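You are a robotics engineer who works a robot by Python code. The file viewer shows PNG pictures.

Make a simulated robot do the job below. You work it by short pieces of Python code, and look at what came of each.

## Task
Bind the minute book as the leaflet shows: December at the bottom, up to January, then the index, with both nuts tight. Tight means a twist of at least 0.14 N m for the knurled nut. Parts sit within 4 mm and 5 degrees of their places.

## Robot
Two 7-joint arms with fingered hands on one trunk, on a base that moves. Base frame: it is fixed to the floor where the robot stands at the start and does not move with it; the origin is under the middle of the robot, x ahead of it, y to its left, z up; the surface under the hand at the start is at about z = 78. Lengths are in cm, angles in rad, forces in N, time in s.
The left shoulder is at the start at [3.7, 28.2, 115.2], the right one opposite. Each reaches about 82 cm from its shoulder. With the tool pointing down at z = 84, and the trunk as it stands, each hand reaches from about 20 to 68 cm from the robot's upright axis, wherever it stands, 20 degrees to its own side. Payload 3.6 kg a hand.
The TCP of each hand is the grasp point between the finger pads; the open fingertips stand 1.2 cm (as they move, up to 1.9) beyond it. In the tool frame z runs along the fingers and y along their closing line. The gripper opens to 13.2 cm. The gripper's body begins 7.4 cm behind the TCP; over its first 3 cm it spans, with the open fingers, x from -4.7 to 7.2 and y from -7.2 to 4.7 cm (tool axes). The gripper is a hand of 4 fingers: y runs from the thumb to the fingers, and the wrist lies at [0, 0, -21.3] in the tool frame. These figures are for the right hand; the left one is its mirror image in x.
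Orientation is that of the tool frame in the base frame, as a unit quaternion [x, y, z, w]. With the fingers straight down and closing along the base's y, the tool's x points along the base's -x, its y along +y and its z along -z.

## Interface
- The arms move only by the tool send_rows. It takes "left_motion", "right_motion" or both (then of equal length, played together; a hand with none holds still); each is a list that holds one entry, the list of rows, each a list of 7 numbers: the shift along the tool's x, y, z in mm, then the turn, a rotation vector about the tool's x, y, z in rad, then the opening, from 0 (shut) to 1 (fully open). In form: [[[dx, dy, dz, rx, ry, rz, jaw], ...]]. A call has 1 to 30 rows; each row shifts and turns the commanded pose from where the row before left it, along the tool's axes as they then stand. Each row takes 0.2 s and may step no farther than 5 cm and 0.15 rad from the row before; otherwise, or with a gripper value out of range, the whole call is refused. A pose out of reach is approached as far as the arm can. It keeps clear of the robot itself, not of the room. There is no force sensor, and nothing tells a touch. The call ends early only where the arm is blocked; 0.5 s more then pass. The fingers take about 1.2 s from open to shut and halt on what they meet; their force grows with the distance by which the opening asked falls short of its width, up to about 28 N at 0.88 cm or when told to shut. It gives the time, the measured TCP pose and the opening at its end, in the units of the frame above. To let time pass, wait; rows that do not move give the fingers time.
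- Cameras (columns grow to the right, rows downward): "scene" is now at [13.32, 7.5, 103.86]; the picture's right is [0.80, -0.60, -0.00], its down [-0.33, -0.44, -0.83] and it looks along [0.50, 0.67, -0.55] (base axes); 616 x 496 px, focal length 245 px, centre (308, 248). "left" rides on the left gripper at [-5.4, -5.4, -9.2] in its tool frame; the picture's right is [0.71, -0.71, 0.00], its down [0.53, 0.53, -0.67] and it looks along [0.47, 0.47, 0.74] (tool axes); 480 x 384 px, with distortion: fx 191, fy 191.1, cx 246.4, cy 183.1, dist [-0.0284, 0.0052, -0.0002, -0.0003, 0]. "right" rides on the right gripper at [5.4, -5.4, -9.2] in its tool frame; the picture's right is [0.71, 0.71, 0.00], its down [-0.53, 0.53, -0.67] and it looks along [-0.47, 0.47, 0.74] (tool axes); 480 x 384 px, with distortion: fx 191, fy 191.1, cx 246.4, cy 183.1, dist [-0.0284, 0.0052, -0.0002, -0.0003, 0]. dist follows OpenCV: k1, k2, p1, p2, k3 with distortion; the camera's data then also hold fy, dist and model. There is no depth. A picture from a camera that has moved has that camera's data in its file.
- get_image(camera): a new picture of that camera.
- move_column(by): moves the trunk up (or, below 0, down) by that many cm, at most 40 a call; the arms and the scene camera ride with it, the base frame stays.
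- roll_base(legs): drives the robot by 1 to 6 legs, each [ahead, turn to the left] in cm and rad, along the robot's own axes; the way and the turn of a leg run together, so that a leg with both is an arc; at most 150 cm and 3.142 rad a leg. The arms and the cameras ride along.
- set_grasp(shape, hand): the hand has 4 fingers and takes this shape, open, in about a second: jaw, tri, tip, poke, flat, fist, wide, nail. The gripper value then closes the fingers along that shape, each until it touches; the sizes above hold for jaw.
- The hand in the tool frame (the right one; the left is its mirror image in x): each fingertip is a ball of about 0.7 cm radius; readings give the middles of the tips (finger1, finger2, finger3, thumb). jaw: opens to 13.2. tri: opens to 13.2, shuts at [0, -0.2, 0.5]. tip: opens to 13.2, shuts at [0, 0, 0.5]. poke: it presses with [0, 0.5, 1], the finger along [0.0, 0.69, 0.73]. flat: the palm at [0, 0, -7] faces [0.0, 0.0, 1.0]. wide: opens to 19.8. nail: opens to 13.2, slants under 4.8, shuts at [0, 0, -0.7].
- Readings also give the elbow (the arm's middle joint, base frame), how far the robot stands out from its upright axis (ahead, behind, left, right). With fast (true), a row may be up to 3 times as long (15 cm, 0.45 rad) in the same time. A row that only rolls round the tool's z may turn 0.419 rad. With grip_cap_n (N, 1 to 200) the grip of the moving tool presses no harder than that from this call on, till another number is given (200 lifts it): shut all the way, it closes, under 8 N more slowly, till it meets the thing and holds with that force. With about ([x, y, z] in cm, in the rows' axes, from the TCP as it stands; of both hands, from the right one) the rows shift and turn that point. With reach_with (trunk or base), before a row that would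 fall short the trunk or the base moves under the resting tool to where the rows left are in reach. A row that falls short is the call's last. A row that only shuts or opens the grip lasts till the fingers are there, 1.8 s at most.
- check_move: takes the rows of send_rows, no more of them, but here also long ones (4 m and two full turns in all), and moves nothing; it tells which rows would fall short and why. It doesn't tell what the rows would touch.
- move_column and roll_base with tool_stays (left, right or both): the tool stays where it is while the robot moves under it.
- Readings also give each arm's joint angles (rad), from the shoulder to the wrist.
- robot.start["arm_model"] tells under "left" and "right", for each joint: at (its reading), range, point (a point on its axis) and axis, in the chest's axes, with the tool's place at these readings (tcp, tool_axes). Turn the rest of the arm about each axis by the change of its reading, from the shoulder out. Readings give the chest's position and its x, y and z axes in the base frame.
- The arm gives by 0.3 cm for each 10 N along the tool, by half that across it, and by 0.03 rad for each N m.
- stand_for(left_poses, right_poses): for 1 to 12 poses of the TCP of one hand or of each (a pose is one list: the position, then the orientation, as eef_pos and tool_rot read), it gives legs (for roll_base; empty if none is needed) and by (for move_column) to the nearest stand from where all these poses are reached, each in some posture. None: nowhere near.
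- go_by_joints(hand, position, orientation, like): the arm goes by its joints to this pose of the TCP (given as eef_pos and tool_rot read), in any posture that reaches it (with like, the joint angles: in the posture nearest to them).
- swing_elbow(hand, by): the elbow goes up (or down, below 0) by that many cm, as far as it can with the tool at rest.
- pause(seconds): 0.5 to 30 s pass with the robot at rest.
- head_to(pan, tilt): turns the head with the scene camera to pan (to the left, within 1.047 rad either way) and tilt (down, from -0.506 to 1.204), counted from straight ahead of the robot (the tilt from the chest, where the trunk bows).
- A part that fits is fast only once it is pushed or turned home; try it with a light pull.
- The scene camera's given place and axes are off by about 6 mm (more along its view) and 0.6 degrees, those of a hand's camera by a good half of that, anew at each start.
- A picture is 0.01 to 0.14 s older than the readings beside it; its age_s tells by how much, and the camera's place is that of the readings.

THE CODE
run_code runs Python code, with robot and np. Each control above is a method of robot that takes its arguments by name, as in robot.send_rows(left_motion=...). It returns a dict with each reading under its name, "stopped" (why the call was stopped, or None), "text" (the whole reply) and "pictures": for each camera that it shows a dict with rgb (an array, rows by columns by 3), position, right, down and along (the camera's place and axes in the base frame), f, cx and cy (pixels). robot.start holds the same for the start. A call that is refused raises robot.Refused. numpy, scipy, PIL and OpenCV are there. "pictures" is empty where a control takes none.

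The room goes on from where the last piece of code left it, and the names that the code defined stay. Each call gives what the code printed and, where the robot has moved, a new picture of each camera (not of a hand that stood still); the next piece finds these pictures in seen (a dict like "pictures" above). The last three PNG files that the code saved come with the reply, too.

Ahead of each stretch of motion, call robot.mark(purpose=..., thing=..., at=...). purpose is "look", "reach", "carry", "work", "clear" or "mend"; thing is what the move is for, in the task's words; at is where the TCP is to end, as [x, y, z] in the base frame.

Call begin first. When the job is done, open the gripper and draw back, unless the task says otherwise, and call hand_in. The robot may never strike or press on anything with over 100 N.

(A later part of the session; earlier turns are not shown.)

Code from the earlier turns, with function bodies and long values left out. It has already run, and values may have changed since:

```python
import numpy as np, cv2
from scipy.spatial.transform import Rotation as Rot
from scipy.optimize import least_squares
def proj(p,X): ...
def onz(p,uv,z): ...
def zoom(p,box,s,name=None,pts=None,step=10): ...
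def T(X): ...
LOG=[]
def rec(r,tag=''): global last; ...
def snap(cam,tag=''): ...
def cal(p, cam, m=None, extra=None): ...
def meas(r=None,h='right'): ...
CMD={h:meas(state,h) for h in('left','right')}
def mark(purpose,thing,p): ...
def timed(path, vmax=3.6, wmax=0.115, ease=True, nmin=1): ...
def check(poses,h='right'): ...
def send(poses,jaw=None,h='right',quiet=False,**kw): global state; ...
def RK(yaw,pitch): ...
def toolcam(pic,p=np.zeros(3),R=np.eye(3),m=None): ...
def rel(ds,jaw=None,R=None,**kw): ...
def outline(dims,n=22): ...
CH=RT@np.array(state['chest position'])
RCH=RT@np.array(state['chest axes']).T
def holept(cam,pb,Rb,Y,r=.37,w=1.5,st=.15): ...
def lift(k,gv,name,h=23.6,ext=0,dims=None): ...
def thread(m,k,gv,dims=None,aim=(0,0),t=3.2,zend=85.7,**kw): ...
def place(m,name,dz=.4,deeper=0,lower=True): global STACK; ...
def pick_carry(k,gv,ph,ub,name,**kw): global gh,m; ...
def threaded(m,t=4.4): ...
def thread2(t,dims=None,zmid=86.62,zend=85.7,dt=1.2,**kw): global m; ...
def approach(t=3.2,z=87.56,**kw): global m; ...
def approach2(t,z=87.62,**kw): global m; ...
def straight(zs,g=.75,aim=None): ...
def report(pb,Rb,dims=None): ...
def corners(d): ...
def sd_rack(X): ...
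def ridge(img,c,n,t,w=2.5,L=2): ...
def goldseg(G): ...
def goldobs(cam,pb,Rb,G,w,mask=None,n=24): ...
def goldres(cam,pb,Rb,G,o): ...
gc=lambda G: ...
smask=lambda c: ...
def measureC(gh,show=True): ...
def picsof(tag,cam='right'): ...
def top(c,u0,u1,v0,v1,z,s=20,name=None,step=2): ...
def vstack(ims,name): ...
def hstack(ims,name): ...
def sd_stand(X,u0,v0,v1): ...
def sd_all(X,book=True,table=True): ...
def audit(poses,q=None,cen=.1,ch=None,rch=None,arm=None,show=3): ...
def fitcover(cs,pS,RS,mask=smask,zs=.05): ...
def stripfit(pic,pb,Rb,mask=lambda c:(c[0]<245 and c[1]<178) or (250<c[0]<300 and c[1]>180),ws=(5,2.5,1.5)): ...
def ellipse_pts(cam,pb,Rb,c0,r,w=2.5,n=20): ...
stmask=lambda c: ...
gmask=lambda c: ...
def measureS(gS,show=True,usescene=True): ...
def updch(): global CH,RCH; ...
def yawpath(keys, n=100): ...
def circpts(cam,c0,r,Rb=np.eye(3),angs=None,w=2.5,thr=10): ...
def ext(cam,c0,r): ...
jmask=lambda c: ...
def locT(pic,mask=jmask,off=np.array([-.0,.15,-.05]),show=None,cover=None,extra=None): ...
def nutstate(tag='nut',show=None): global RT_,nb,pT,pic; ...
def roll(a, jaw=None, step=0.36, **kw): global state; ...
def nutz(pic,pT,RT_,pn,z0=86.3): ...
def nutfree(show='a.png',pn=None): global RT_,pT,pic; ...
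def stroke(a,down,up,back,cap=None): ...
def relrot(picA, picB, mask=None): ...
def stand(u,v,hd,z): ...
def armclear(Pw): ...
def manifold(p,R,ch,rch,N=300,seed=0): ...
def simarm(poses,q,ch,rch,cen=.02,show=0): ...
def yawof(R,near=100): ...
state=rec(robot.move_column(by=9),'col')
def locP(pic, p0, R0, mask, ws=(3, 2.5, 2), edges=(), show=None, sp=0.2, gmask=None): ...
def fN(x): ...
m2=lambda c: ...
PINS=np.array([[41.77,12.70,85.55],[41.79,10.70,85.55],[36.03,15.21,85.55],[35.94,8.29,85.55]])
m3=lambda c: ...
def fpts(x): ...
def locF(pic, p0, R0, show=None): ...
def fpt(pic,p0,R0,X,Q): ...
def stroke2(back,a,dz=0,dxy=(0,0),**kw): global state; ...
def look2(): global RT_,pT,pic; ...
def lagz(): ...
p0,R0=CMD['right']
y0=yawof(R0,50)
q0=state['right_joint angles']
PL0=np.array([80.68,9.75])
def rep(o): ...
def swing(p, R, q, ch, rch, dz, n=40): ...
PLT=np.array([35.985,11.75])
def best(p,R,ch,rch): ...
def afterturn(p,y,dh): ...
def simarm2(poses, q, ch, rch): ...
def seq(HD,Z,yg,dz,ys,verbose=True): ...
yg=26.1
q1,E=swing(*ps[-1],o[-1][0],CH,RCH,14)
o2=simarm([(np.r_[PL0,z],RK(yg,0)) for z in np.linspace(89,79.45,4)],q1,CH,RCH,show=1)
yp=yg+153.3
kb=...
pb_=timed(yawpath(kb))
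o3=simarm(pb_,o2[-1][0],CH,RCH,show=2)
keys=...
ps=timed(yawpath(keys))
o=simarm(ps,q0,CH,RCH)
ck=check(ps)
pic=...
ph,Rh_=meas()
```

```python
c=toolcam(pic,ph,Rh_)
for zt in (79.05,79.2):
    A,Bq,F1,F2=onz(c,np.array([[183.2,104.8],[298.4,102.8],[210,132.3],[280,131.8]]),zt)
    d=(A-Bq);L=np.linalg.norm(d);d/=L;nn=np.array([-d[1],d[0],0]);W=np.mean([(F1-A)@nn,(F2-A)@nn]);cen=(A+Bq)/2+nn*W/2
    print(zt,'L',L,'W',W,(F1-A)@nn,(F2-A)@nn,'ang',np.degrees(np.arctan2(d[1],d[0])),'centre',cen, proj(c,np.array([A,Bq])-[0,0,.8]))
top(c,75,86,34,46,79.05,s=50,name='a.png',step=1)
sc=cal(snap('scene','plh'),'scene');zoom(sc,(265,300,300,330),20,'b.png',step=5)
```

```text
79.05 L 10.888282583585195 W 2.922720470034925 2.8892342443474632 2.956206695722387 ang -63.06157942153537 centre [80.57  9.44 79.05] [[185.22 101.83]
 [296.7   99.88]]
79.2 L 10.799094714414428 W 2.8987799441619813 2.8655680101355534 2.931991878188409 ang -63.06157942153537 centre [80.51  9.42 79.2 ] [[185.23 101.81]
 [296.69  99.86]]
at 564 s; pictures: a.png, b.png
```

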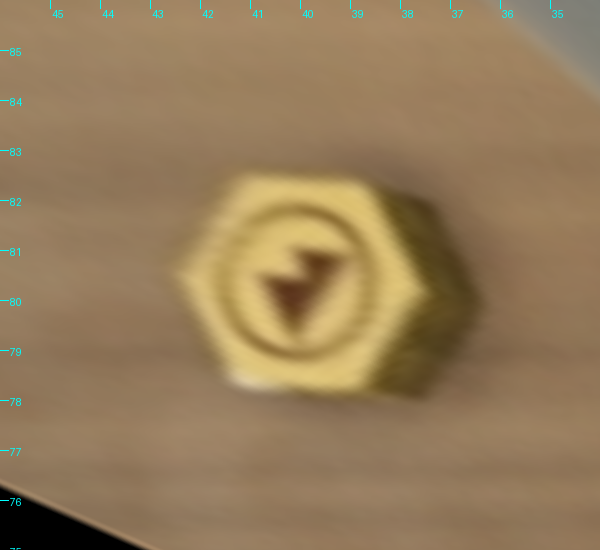

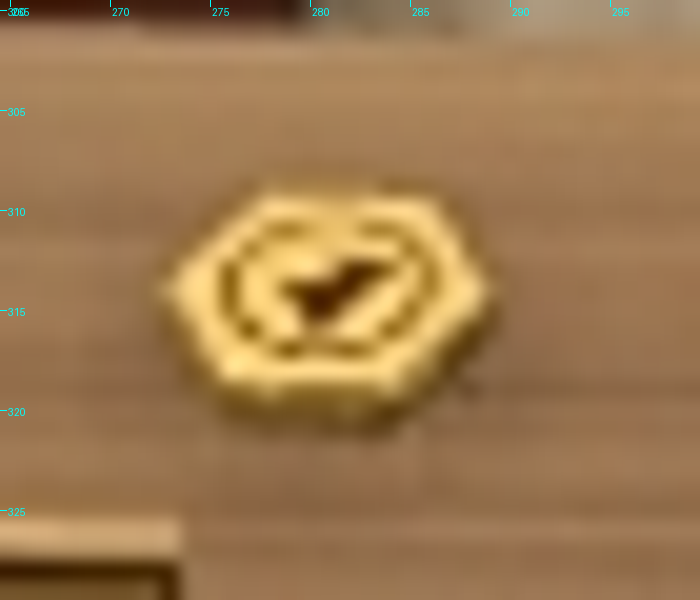

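```python
PL0=np.array([80.57,9.44]);yg=26.9
mark('reach','title plate',np.r_[PL0,79.55])
state=rec(robot.swing_elbow(hand='right',by=12.5),'swing');print(state['stopped'],state['right_joint angles'],T(state['right_elbow']),meas()[0],meas()[0]-CMD['right'][0]);updch()
off=meas()[0]-CMD['right'][0]
ps=timed(yawpath([(CMD['right'][0],26.1),(np.r_[PL0,82]-off,yg)]),vmax=2.6)
o=simarm(ps+[(np.r_[PL0,79.5],RK(yg,0))],state['right_joint angles'],CH,RCH);print(rep(o))
if min(a[2] for a in o)>2.3 and not state['stopped']:
    send(ps);pic=snap('right','plm');zoom(pic,(150,95,340,190),7,'a.png',step=5)
```

```text
None [0.272, 1.447, -1.307, 1.129, 2.068, -0.599, -0.717] [ 64.07   3.27 132.52] [80.46  9.75 87.84] [-0.22  0.   -0.16]
('err 0.00 arm 3.3 hand 2.6 marg 0.60', array([ 0.25,  1.1 , -1.22,  0.64,  2.14, -0.67, -0.99]), array([ 62.,   7., 122.]))
t=568.0 n=4 at [80.65  9.29 82.04] dp [-0.15 -0.14 -0.12] drot(mrad) [2.54 1.25 2.18] w 6.9 q [0.236, 1.22, -1.234, 0.819, 2.107, -0.641, -0.897] chest 137.91
at 568 s; pictures: scene, right, a.png
```

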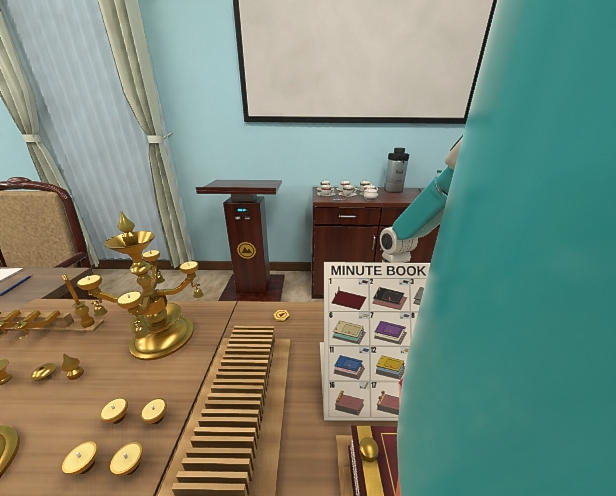

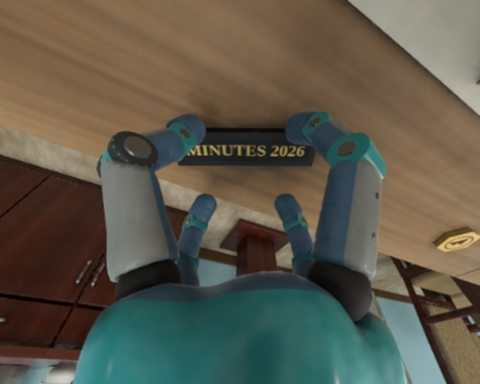

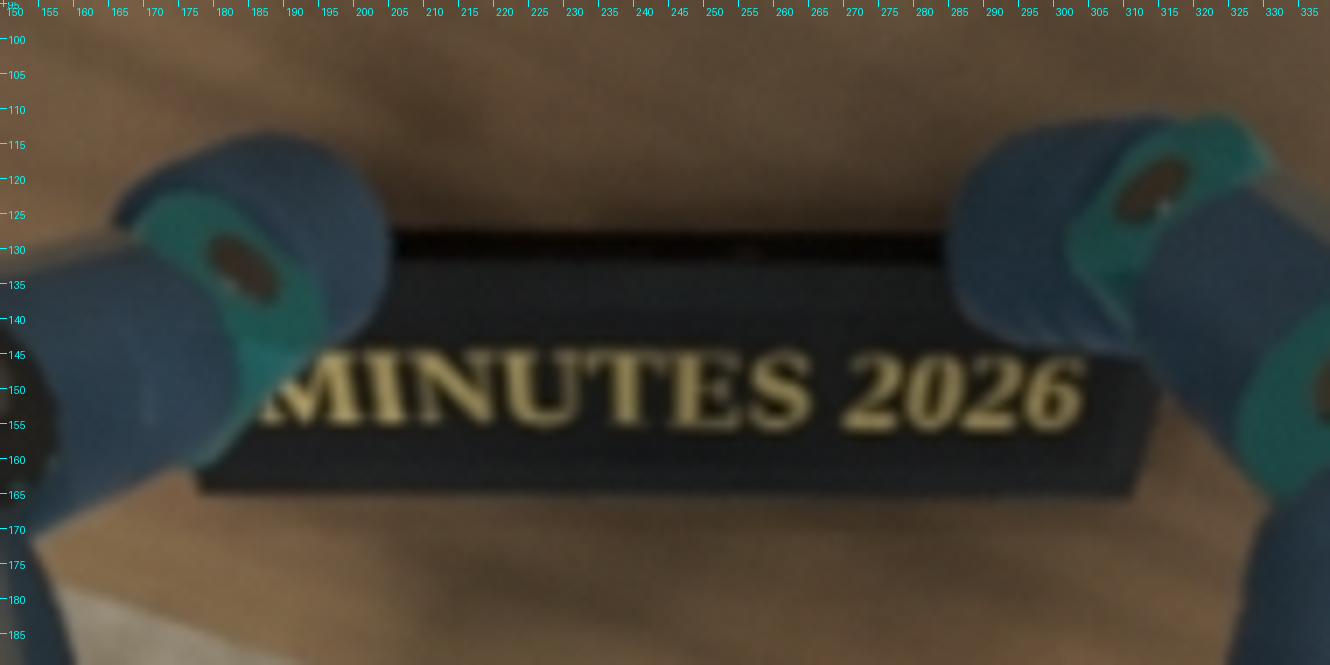

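```python
pm,Rm_=meas();c=toolcam(pic,pm,Rm_);picm=pic
for zt in (78.9,79.05,79.2):
    A,Bq,F1,F2=onz(c,np.array([[177.8,165.0],[311.5,165.8],[210,131.7],[283,132.3]]),zt)
    d=(A-Bq);L=np.linalg.norm(d);d/=L;nn=np.array([-d[1],d[0],0]);W=np.mean([(F1-A)@nn,(F2-A)@nn]);cen=(A+Bq)/2+nn*W/2
    print(zt,'L',L,'W',W,'ang',np.degrees(np.arctan2(d[1],d[0])),'centre',cen, proj(c,np.array([F1,F2])-[0,0,.8]))
```

```text
78.9 L 11.140072396687733 W -3.0140550723532824 ang -63.39716347751061 centre [80.67  9.31 78.9 ] [[211.48 126.75]
 [281.45 127.34]]
79.05 L 11.00915167047189 W -2.97863319492955 ang -63.397163477510624 centre [80.59  9.27 79.05] [[211.5  126.7 ]
 [281.44 127.29]]
79.2 L 10.878230944256043 W -2.9432113175058103 ang -63.39716347751061 centre [80.5   9.22 79.2 ] [[211.51 126.64]
 [281.42 127.23]]
at 568 s; pictures: none, as the robot has not moved
```

```python
rel([[-.03,0,-1.3],[-.05,0,-2.2],[-.05,0,-2.6]],R=RK(26.6,0));print(state['right_fingertips'])
rel([[0,0,0]],jaw=[0],grip_cap_n=9);print(state['right_fingertips'])
pic=snap('right','plg');zoom(pic,(150,115,340,210),7,'a.png',step=5)
```

```text
t=569.1 n=3 at [80.44  9.38 79.34] dp [-0.3  -0.06 -0.22] drot(mrad) [ 2.54  1.25 -2.58] w 6.9 q [0.241, 1.086, -1.187, 0.613, 2.129, -0.681, -1.0] chest 137.91
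[[4.2, -0.04, 0.64], [-0.02, 4.12, 0.47], [-4.11, -0.02, 0.53], [0.06, -4.1, 0.49]]
t=570.6 n=1 at [80.47  9.39 79.34] dp [-0.28 -0.05 -0.22] drot(mrad) [ 2.54  1.25 -2.58] w 4.19 q [0.241, 1.087, -1.187, 0.613, 2.129, -0.681, -1.0] chest 137.91
[[2.67, 0.0, 0.51], [-0.08, 2.68, 0.46], [-2.77, 0.0, 0.5], [-0.03, -2.72, 0.48]]
at 571 s; pictures: scene, right, a.png
```

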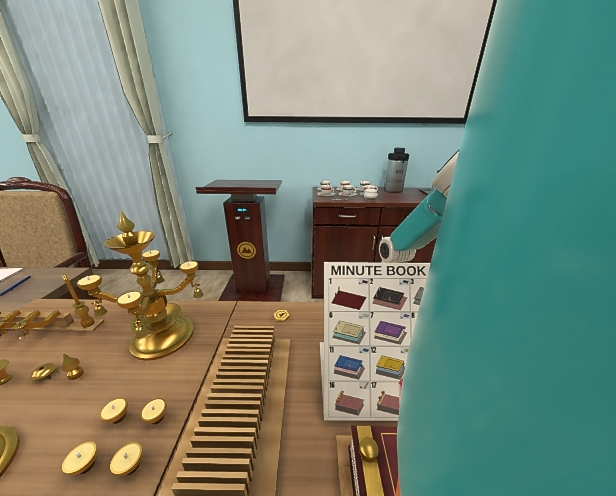

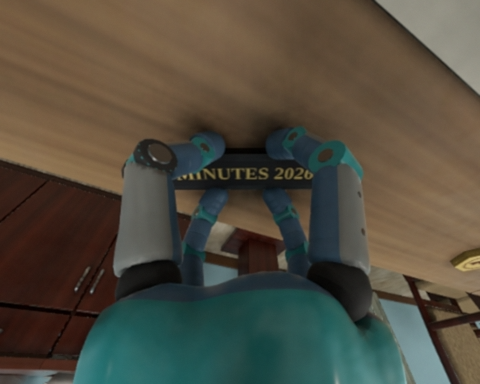

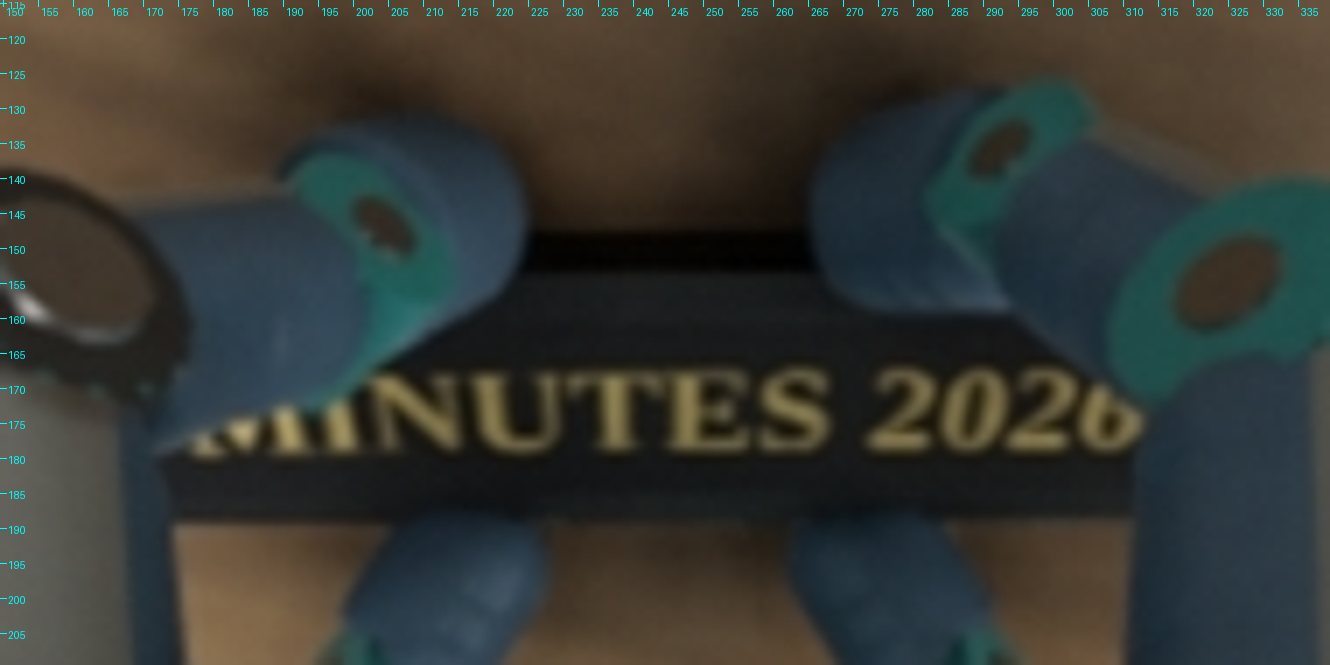

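```python
picg=pic;pg,Rg=meas()
mark('carry','title plate onto the cover',np.r_[PLT,86.6])
rel([[0,0,.6],[0,0,1.4],[0,0,2.4],[0,0,3.6]]);print(state['right_fingertips'])
pic=snap('right','pll');zoom(pic,(150,115,340,210),7,'a.png',step=5)
```

```text
t=572.0 n=4 at [80.55  9.4  82.89] dp [-0.2  -0.03 -0.27] drot(mrad) [ 2.54  1.25 -2.58] w 4.22 q [0.258, 1.276, -1.293, 0.899, 2.129, -0.613, -0.855] chest 137.66
[[2.67, 0.0, 0.51], [-0.08, 2.68, 0.46], [-2.75, 0.01, 0.47], [-0.03, -2.72, 0.48]]
at 572 s; pictures: scene, right, a.png
```

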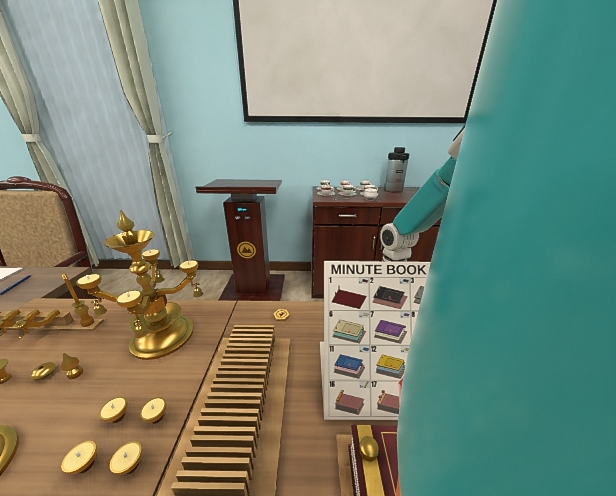

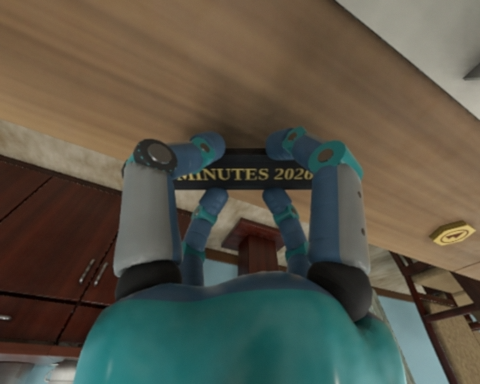

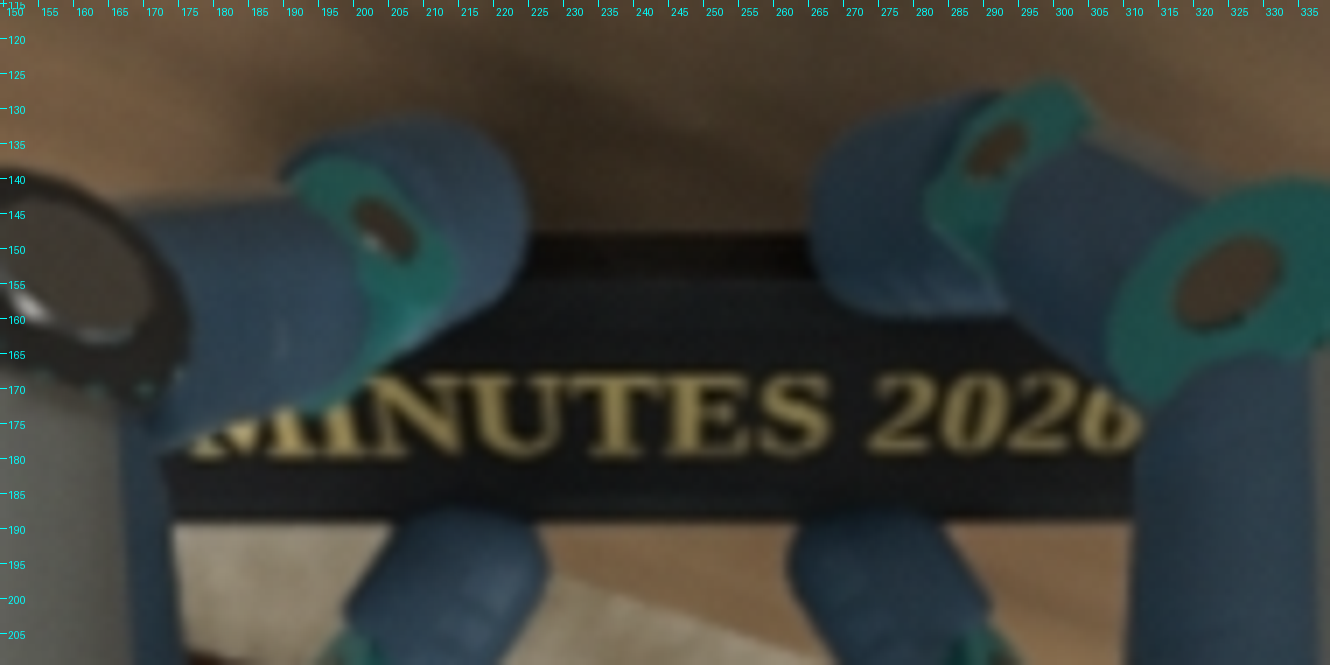

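```python
updch();pc_=CMD['right'][0];q0=state['right_joint angles'];yp=179.35
def plclear(ps):
    X=np.array([[a*.7071+b*.7071,a*.7071-b*.7071,1.15] for a in np.linspace(-5.5,5.5,7) for b in(-1.5,1.5)])
    return np.array([sd_all(X@R.T+p,table=False).min() for p,R in ps])
print((RK(26.6,0)@np.array([.7071,.7071,0])))
for vv in (13,8,4):
    kb=[(pc_,26.6),(pc_+[0,0,5],28),((80.3,9.5,102),42),((71,vv,111.5),70),((60.5,vv,109.3),102),((50,vv,97),142),((41,(vv+3*11.75)/4,91.5),172),(np.r_[PLT,89],yp)]
    pb_=timed(yawpath(kb));o3=simarm2(pb_,q0,CH,RCH);print(vv,len(pb_),rep(o3),plclear(pb_)[:-3].min().round(1),check(pb_))
```

```text
[-0.45  0.89  0.  ]
13 29 ('err 1.41 arm 7.1 hand 3.9 marg 0.00', array([-0.01,  1.17, -1.6 ,  2.39, -0.04, -1.22, -1.27]), array([ 59.,  -1., 123.])) 2.8 every row is in reach
8 29 ('err 0.00 arm 7.1 hand 3.9 marg 0.01', array([ 0.18,  1.15, -1.83,  2.39, -0.06, -1.22, -1.11]), array([ 61.,   3., 123.])) 2.8 every row is in reach
4 29 ('err 0.02 arm 7.1 hand 3.9 marg 0.06', array([ 0.5 ,  1.04, -2.2 ,  2.38, -0.09, -1.24, -0.82]), array([ 62.,  11., 122.])) 2.8 every row is in reach
at 572 s; pictures: scene
```

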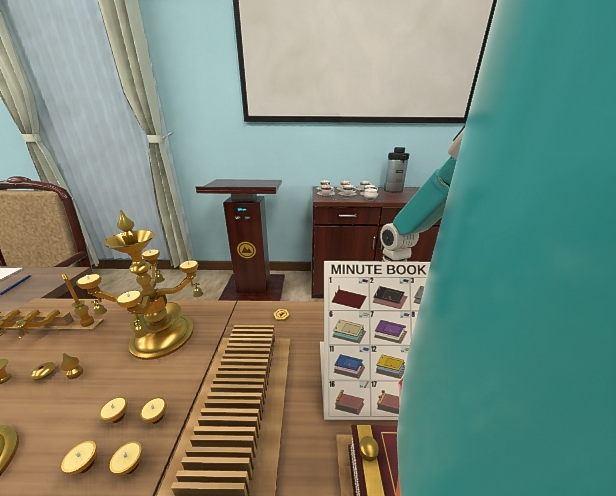

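```python
vv=6
kb=[(pc_,26.6),(pc_+[0,0,5],28),((80.3,9,102),42),((71,vv,111.5),70),((60.5,vv,109.3),102),((50,vv,97),142),((41,(vv+3*11.75)/4,91.5),172),(np.r_[PLT+[.1,-.15],88.9],yp)]
pb_=timed(yawpath(kb));o3=simarm2(pb_,q0,CH,RCH);print(len(pb_),rep(o3),check(pb_))
send(pb_);print(state['right_fingertips'],T(state['right_elbow']))
pic=snap('right','plc');pT,RT_=locT(pic,off=np.array([.05,.2,0]));c=toolcam(pic,pT,RT_)
zoom(pic,(130,60,370,220),5.5,'a.png',step=10,pts=proj(c,PINS))
```

```text
29 ('err 0.00 arm 7.1 hand 3.9 marg 0.03', array([ 0.31,  1.13, -1.97,  2.38, -0.08, -1.22, -1.  ]), array([ 62.,   6., 123.])) every row is in reach
t=578.3 n=29 at [35.88 11.71 88.48] dp [-0.21  0.11 -0.42] drot(mrad) [ 0.61 -2.76 -0.87] w 3.75 q [0.314, 1.101, -1.986, 2.354, -0.082, -1.222, -0.988] chest 138.01
[[2.59, 0.07, 0.44], [-0.08, 2.68, 0.46], [-1.38, 0.02, 0.13], [-0.05, -1.81, 0.16]] [ 60.9    6.59 123.03]
 tool [35.88 11.82 88.57] vs read [ 0.05  0.1  -0.07] vs cmd [-0.21  0.22 -0.33] tilt [ 0.46 -0.03] lines [44, 45, 0, 0] 0.05
at 578 s; pictures: scene, right, a.png
```

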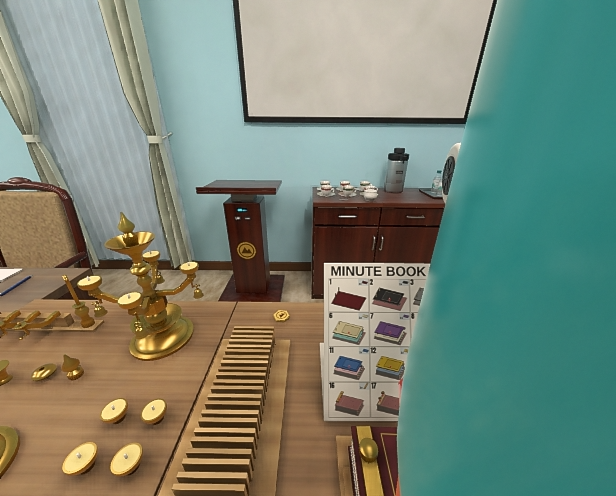

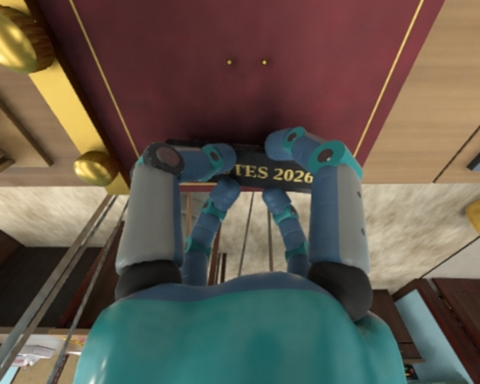

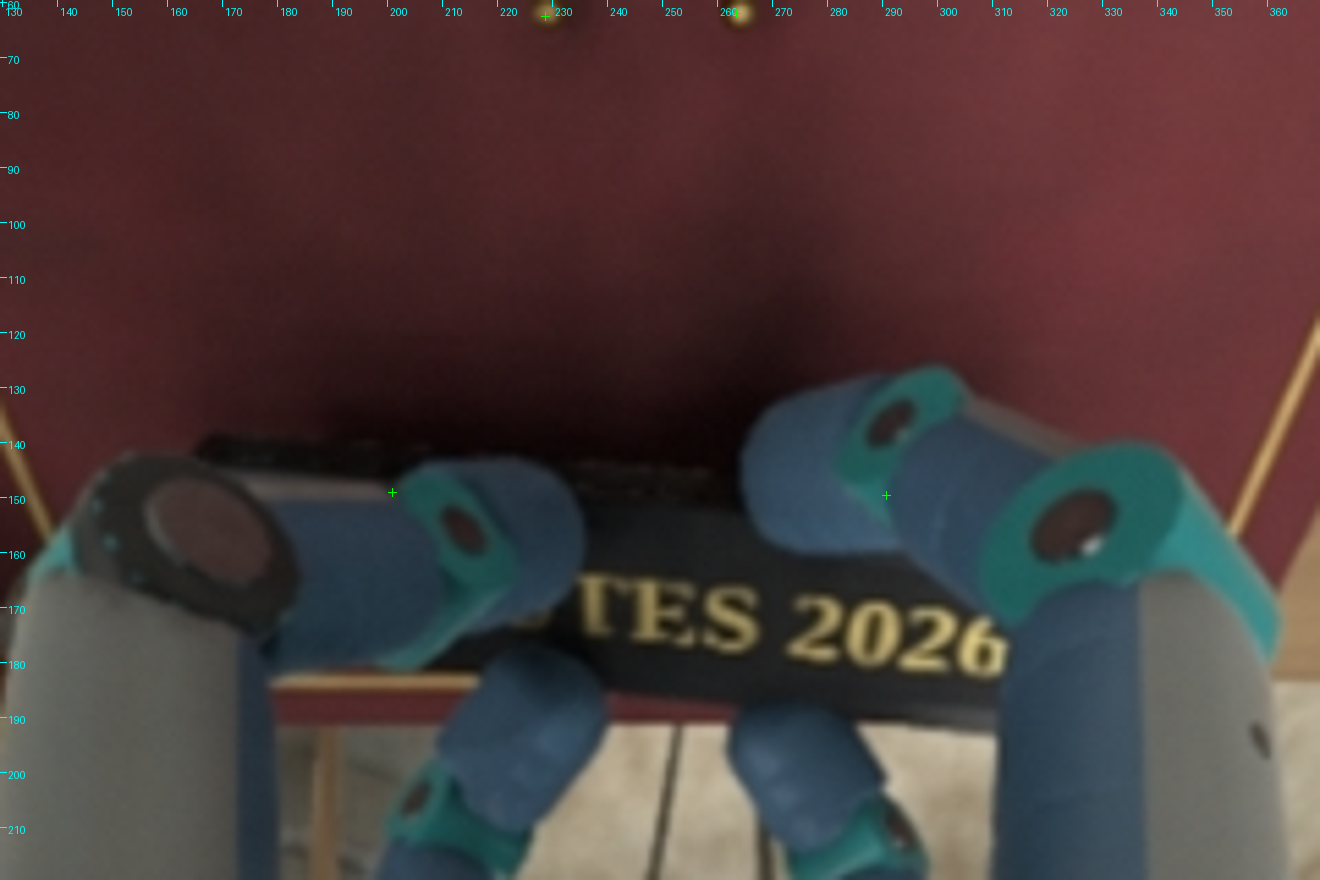

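```python
from scipy.ndimage import map_coordinates,gaussian_filter
# plate frame: X toward the M end, Z up, origin at the middle of the top face
cm=toolcam(picm,pm,Rm_);pP0=np.array([80.595,9.275,79.04]);RP0=Rot.from_euler('z',-63.4,degrees=True).as_matrix()
def samp(pic,q,sg=.6):
    g=pic['rgb'].astype(float);g=gaussian_filter(g[...,0]*.6+g[...,1]*.4-.0*g[...,2],sg);return map_coordinates(g,[q[:,1],q[:,0]],order=1,mode='nearest')
GX,GY=np.meshgrid(np.arange(-4.9,4.9,.05),np.arange(-.9,.9,.05));XP=np.c_[GX.ravel(),GY.ravel(),0*GX.ravel()]
qm=proj(cm,pP0+XP@RP0.T);okm=(qm[:,0]>196)&~((qm[:,0]>286)&(qm[:,1]<145.5));TEX=samp(picm,qm)
def fitplate(pic,cam,p0,R0,mask,edges=(),prior=(1,.3),sgs=(1.6,.9,.6),show=None):
    p,R=p0.copy(),R0.copy()
    for sg in sgs:
        tex=samp(picm,qm,sg);q=proj(cam,p+XP@R.T);ok=okm&~np.array([mask(a) for a in q]);X=XP[ok];t=tex[ok];t=(t-t.mean())/t.std()
        g=pic['rgb'].astype(float);g=gaussian_filter(g[...,0]*.6+g[...,1]*.4,sg*1.05)
        def f(x):
            p1=p+x[:3];R1=Rot.from_rotvec(x[3:]).as_matrix()@R;q=proj(cam,p1+X@R1.T);s=map_coordinates(g,[q[:,1],q[:,0]],order=1,mode='nearest');s=(s-s.mean())/s.std()
            r=[(s-t)*.6,(p1-p0)/prior[0],Rot.from_matrix(R1@R0.T).as_rotvec()/prior[1]]
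            for (A,Bq),pts in edges:
                ln=proj(cam,p1+(np.array(A)+np.linspace(0,1,60)[:,None]*(np.array(Bq)-np.array(A)))@R1.T)
                for pt in pts:
                    i=min(np.linalg.norm(ln-pt,axis=1).argmin(),58);tt=ln[i+1]-ln[i];tt/=np.linalg.norm(tt);d=np.array(pt)-ln[i];r.append([(tt[0]*d[1]-tt[1]*d[0])/.3])
            return np.concatenate(r)
        o=least_squares(f,np.zeros(6),x_scale=[.05]*3+[.01]*3,diff_step=None);p=p+o.x[:3];R=Rot.from_rotvec(o.x[3:]).as_matrix()@R
    n=len(X);print(' plate',p,'yaw,pitch,roll',Rot.from_matrix(R).as_euler('ZYX',degrees=True),'rms',(o.fun[:n]/.6).std().round(2),n,o.fun[n+6:].round(1))
    return p,R
def plshow(pic,cam,p,R,box,s,name,extra=None):
    pts=[proj(cam,p+R@(X+[0,0,z])) for X,t,N in outline((11,3,5.5),16) for z in (0,-.72)]+list(proj(cam,p+np.array([[3.5,0,-.72],[-3.5,0,-.72]])@R.T))
    zoom(pic,box,s,name,pts=np.array(pts+([] if extra is None else list(extra))),step=10)
EF=((-5.5,1.5,0),(5.5,1.5,0));EN=((-5.5,-1.5,0),(5.5,-1.5,0));ENb=((-5.5,-1.5,-.72),(5.5,-1.5,-.72))
print(proj(cm,pP0+RP0@np.array([0,1.5,0])))
picl=LOG[[i for i,(t,r) in enumerate(LOG) if t=='pll'][-1]][1]['pictures']['right']
ct=toolcam(picl);Rh0=Rg.T@RP0;ph0=Rg.T@(pP0-pg)
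phl,Rhl=fitplate(picl,ct,ph0,Rh0,lambda q:q[0]<203 or q[0]>302,edges=[(EF,[(180,189.3),(245,189.2),(305,188.9)]),(ENb,[(230,147.8),(260,147.8)])],prior=(.2,.03))
zoom(pic,(155,125,325,205),8,'a.png',step=5)
```

```text
[244.9  165.48]
 plate [-0.02 -0.01  0.21] yaw,pitch,roll [-135.4     0.25  179.  ] rms 0.29 4603 [1.5 0.5 0.1 0.9 0.2]
at 578 s; pictures: a.png
```

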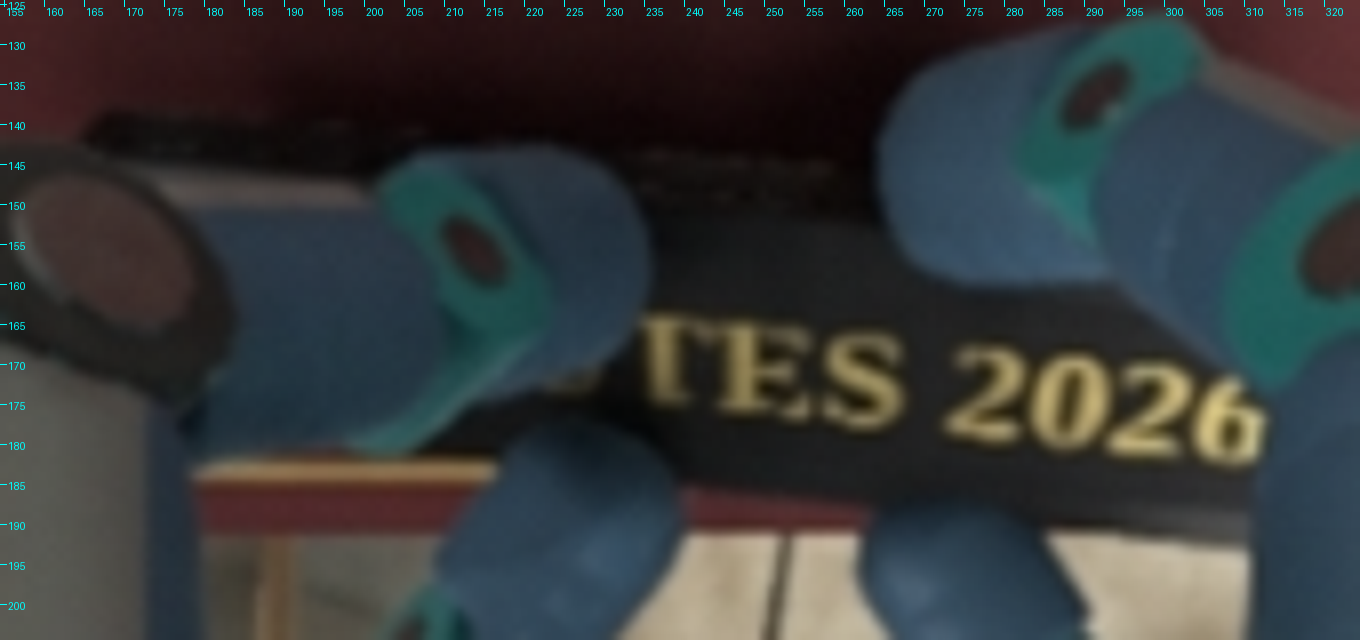

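```python
ct=toolcam(pic)
ax=Rhl[:,1]
best_=[]
for a in (8,12,16):
    Rg0=Rhl@Rot.from_euler('y',a,degrees=True).as_matrix();piv=phl+Rhl@np.array([-1.9,0,-.3]);pg0=piv-Rg0@np.array([-1.9,0,-.3])
    php,Rhp=fitplate(pic,ct,pg0,Rg0,lambda q:q[0]<238 or q[0]>305,edges=[(EF,[(241,185.3),(260,187.3),(300,192),(309,193)]),(ENb,[(170,138.3),(200,139.8),(245,143.3)]),(((5.5,-1.5,-.72),(5.5,-1.5,0)),[(166,141)])],prior=(1,.3),sgs=(2.5,1.6,.9,.6))
    pw=pT+RT_@php;Rw=RT_@Rhp;print('   world',pw,Rot.from_matrix(Rw).as_euler('ZYX',degrees=True),'holes',pw+np.array([[3.5,0,-.8],[-3.5,0,-.8]])@Rw.T,'M end',pw+Rw@np.array([5.5,0,-.8]))
plshow(pic,ct,php,Rhp,(145,125,345,210),6.5,'a.png')
```

```text
plate [-0.01 -0.07  0.57] yaw,pitch,roll [-136.21  -11.2   179.6 ] rms 0.34 3018 [-0.4  0.6  1.   1.2 -0.6  2.6  3.7 -1.2]
   world [35.93 11.87 88.01] [90.69 11.23 -0.87] holes [[35.9  15.15 86.54]
 [35.98  8.28 87.9 ]] M end [35.87 17.11 86.15]
 plate [-0.01 -0.07  0.57] yaw,pitch,roll [-136.21  -11.2   179.6 ] rms 0.34 3018 [-0.4  0.6  1.   1.2 -0.6  2.6  3.7 -1.2]
   world [35.93 11.87 88.01] [90.69 11.24 -0.87] holes [[35.9  15.15 86.54]
 [35.98  8.28 87.9 ]] M end [35.87 17.11 86.15]
 plate [-0.01 -0.07  0.57] yaw,pitch,roll [-136.22  -11.2   179.6 ] rms 0.34 3018 [-0.4  0.6  1.   1.3 -0.6  2.6  3.7 -1.2]
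   world [35.93 11.87 88.01] [90.69 11.24 -0.87] holes [[35.9  15.15 86.54]
 [35.98  8.28 87.9 ]] M end [35.87 17.11 86.15]
at 578 s; pictures: a.png
```

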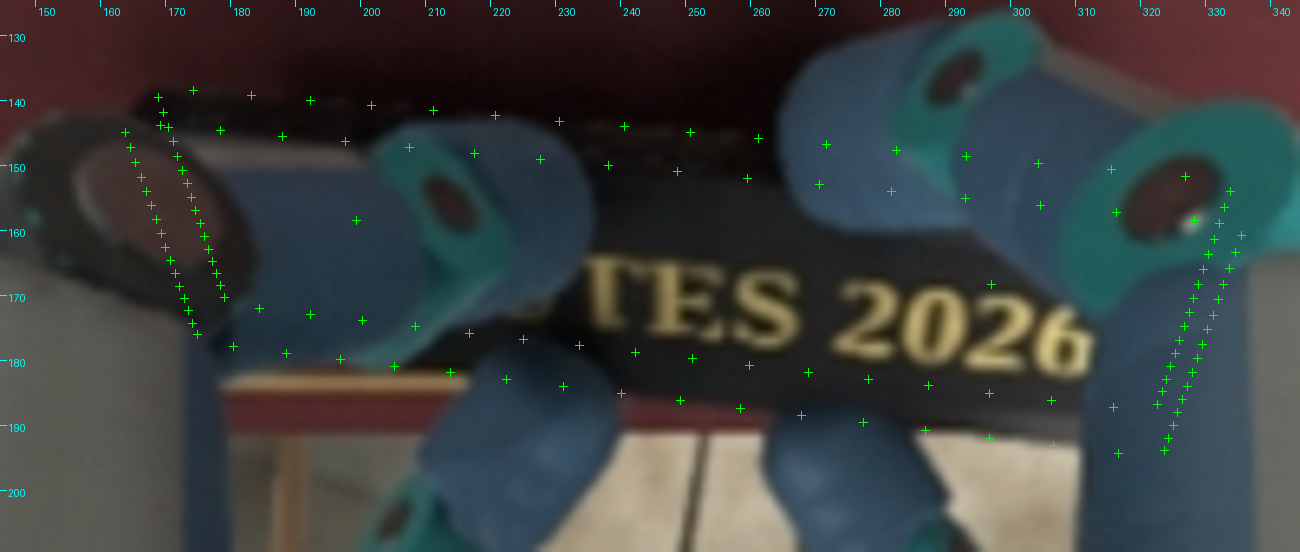

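```python
from scipy.spatial.transform import Slerp
def partmove(pw,Rw,pt,Rt,n,pT,fr=None,**kw):
    # move the held part from (pw,Rw) to (pt,Rt), both in the cover frame; pT = tool place seen now
    pc,Rc=CMD['right'];dR=Rot.from_matrix(Rt@Rw.T).as_rotvec();ps=[]
    for f in (np.linspace(0,1,n+1)[1:] if fr is None else fr):
        Rf=Rot.from_rotvec(dR*f).as_matrix();ps.append((pc+(pw+(pt-pw)*f+Rf@(pT-pw)-pT),Rf@Rc))
    return ps
RPT=Rot.from_euler('z',89.35,degrees=True).as_matrix()
ps=partmove(pw,Rw,np.r_[PLT,86.9],RPT,4,pT,fr=[.2,.5,.8,1]);print(check(ps),rep(simarm(ps,state['right_joint angles'],CH,RCH)))
send(ps);print(state['right_fingertips'])
def pllook(tag='plc',mask=lambda q:q[0]<238 or q[0]>305,edges=(),prior=(.3,.05)):
    global pic,pT,RT_,php,Rhp,pw,Rw
    pic=snap('right',tag);pT,RT_=locT(pic,off=np.array([.05,.1,-.05]));ct=toolcam(pic)
    php,Rhp=fitplate(pic,ct,php,Rhp,mask,edges=edges,prior=prior,sgs=(2.5,1.6,.9,.6))
    pw=pT+RT_@php;Rw=RT_@Rhp;print('   world',pw,Rot.from_matrix(Rw).as_euler('ZYX',degrees=True),'holes',pw+np.array([[3.5,0,-.8],[-3.5,0,-.8]])@Rw.T)
    plshow(pic,ct,php,Rhp,(145,115,345,210),6.5,'a.png')
pllook()
```

```text
every row is in reach ('err 0.00 arm 12.4 hand 12.4 marg 0.15', array([ 0.19,  1.18, -1.98,  2.3 , -0.43, -1.08, -0.86]), array([ 61.,   3., 124.]))
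t=581.7 n=4 at [36.16 11.36 87.58] dp [ 0.01 -0.01 -0.19] drot(mrad) [-0.3  -2.78  4.88] w 3.75 q [0.192, 1.162, -1.981, 2.279, -0.433, -1.079, -0.859] chest 138.01
[[2.59, 0.07, 0.44], [-0.08, 2.68, 0.46], [-1.38, 0.02, 0.13], [-0.05, -1.81, 0.16]]
 tool [36.15 11.69 87.55] vs read [ 0.05  0.22 -0.06] vs cmd [ 0.    0.32 -0.22] tilt [-0.38 11.18] lines [37, 40, 0, 0] 0.03
 plate [ 0.02 -0.08  0.54] yaw,pitch,roll [-134.28   -9.57  178.41] rms 0.23 3038 []
   world [36.22 11.84 87.03] [87.73 -1.66 -0.75] holes [[36.37 15.36 86.33]
 [36.09  8.36 86.13]]
at 582 s; pictures: scene, right, a.png
```

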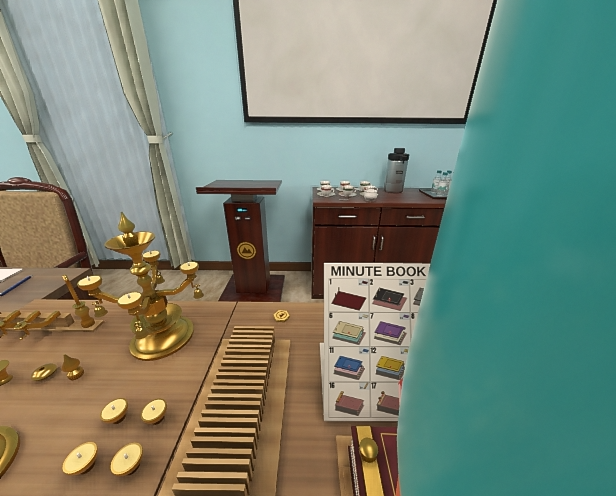

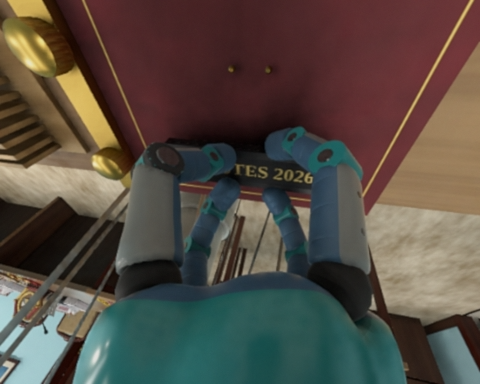

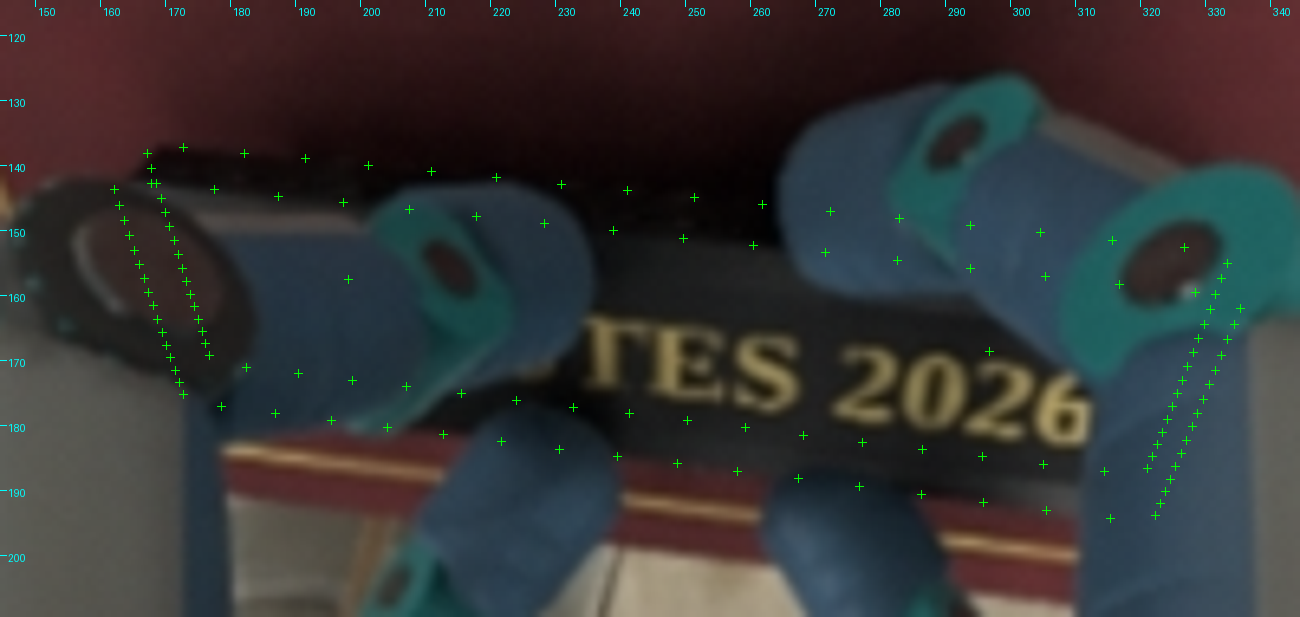

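```python
def bright(pic,g=.5,k=1.):
    return np.clip(255*k*(pic['rgb']/255.)**g,0,255).astype(np.uint8)
picp=LOG[[i for i,(t,r) in enumerate(LOG) if t=='plc'][0]][1]['pictures']['right']
zoom(bright(pic,.5,1.5),(155,125,325,205),8,'a.png',step=5);zoom(bright(picp,.5,1.5),(155,125,325,205),8,'b.png',step=5)
hstack([zoom(bright(pic,.5,2),(158,130,190,155),20,step=2),zoom(bright(picm,.5,1.7),(200,120,232,145),20,step=2)],'c.png')
```

```text
at 582 s; pictures: a.png, b.png, c.png
```

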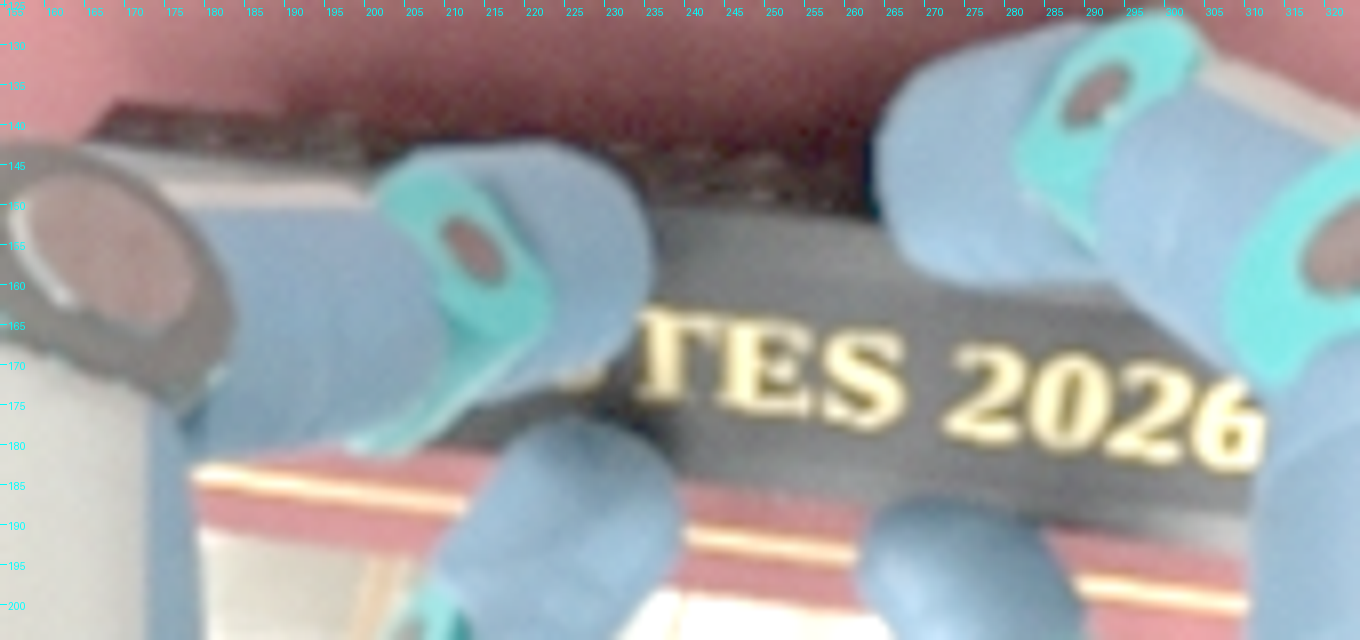

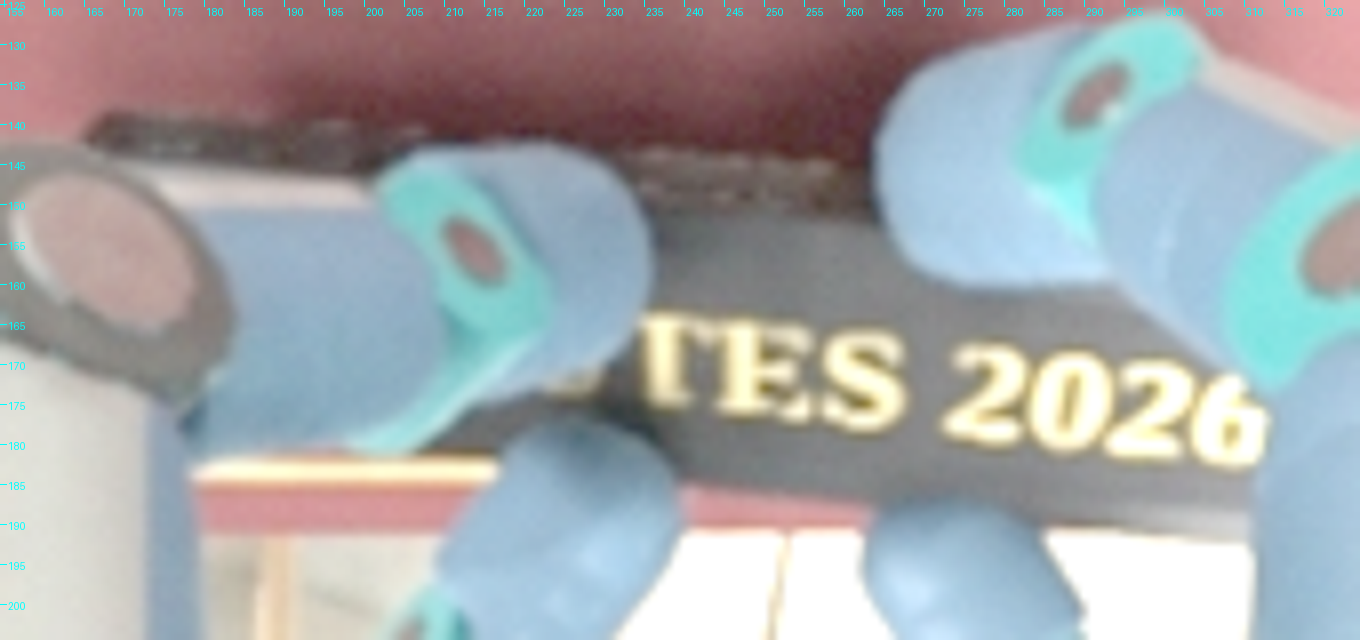

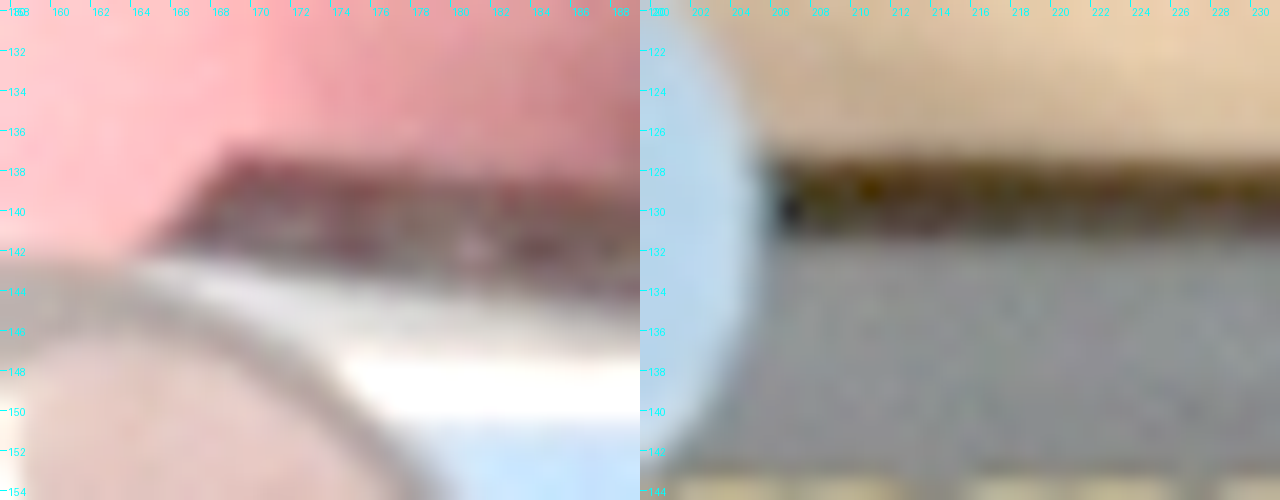

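```python
ct=toolcam(pic);ENt=EN
for thk in (.72,.8):
    E=[(EF,[(208,180.2),(215,181),(241,184.5),(260,187.2),(290,190.9),(308,193.3)]),(EN,[(238,149.8),(262,152.3)]),(((-5.5,-1.5,-thk),(5.5,-1.5,-thk)),[(171,137),(188,138.8)]),(((5.5,-1.5,-.9),(5.5,-1.5,.1)),[(168.5,137.2),(166.8,139.4),(165,141.5)])]
    php,Rhp=fitplate(pic,ct,php,Rhp,lambda q:q[0]<238 or q[0]>305,edges=E,prior=(1,.3),sgs=(1.6,.9,.6))
    pw=pT+RT_@php;Rw=RT_@Rhp;print('   world',pw,Rot.from_matrix(Rw).as_euler('ZYX',degrees=True),'holes',pw+np.array([[3.5,0,-.8],[-3.5,0,-.8]])@Rw.T)
c=toolcam(pic,pT,RT_);print(proj(c,PINS));zoom(pic,(220,58,280,80),16,'a.png',step=2,pts=proj(c,PINS[:2]))
cp=toolcam(picp,*locT(picp,off=np.array([.05,.1,-.05])) ) if False else None
```

```text
plate [-0.01 -0.04  0.62] yaw,pitch,roll [-135.64  -11.54  178.44] rms 0.24 3044 [ 0.1  0.5  0.3 -0.4  0.5  0.4  0.5  0.5  0.7  0.   0.6 -0.4 -1. ]
   world [36.17 11.85 86.96] [89.08  0.3  -0.99] holes [[36.24 15.34 86.14]
 [36.13  8.34 86.17]]
 plate [-0.01 -0.05  0.61] yaw,pitch,roll [-135.77  -11.44  178.29] rms 0.24 3038 [ 0.6  1.   0.5 -0.3  0.2 -0.1  1.   0.8 -0.4 -1.3  0.7 -0.2 -0.7]
   world [36.17 11.85 86.97] [89.21  0.19 -1.17] holes [[36.24 15.34 86.16]
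 [36.14  8.34 86.18]]
[[230.7   71.02]
 [267.35  71.25]
 [205.05 154.98]
 [297.41 164.68]]
at 582 s; pictures: a.png
```

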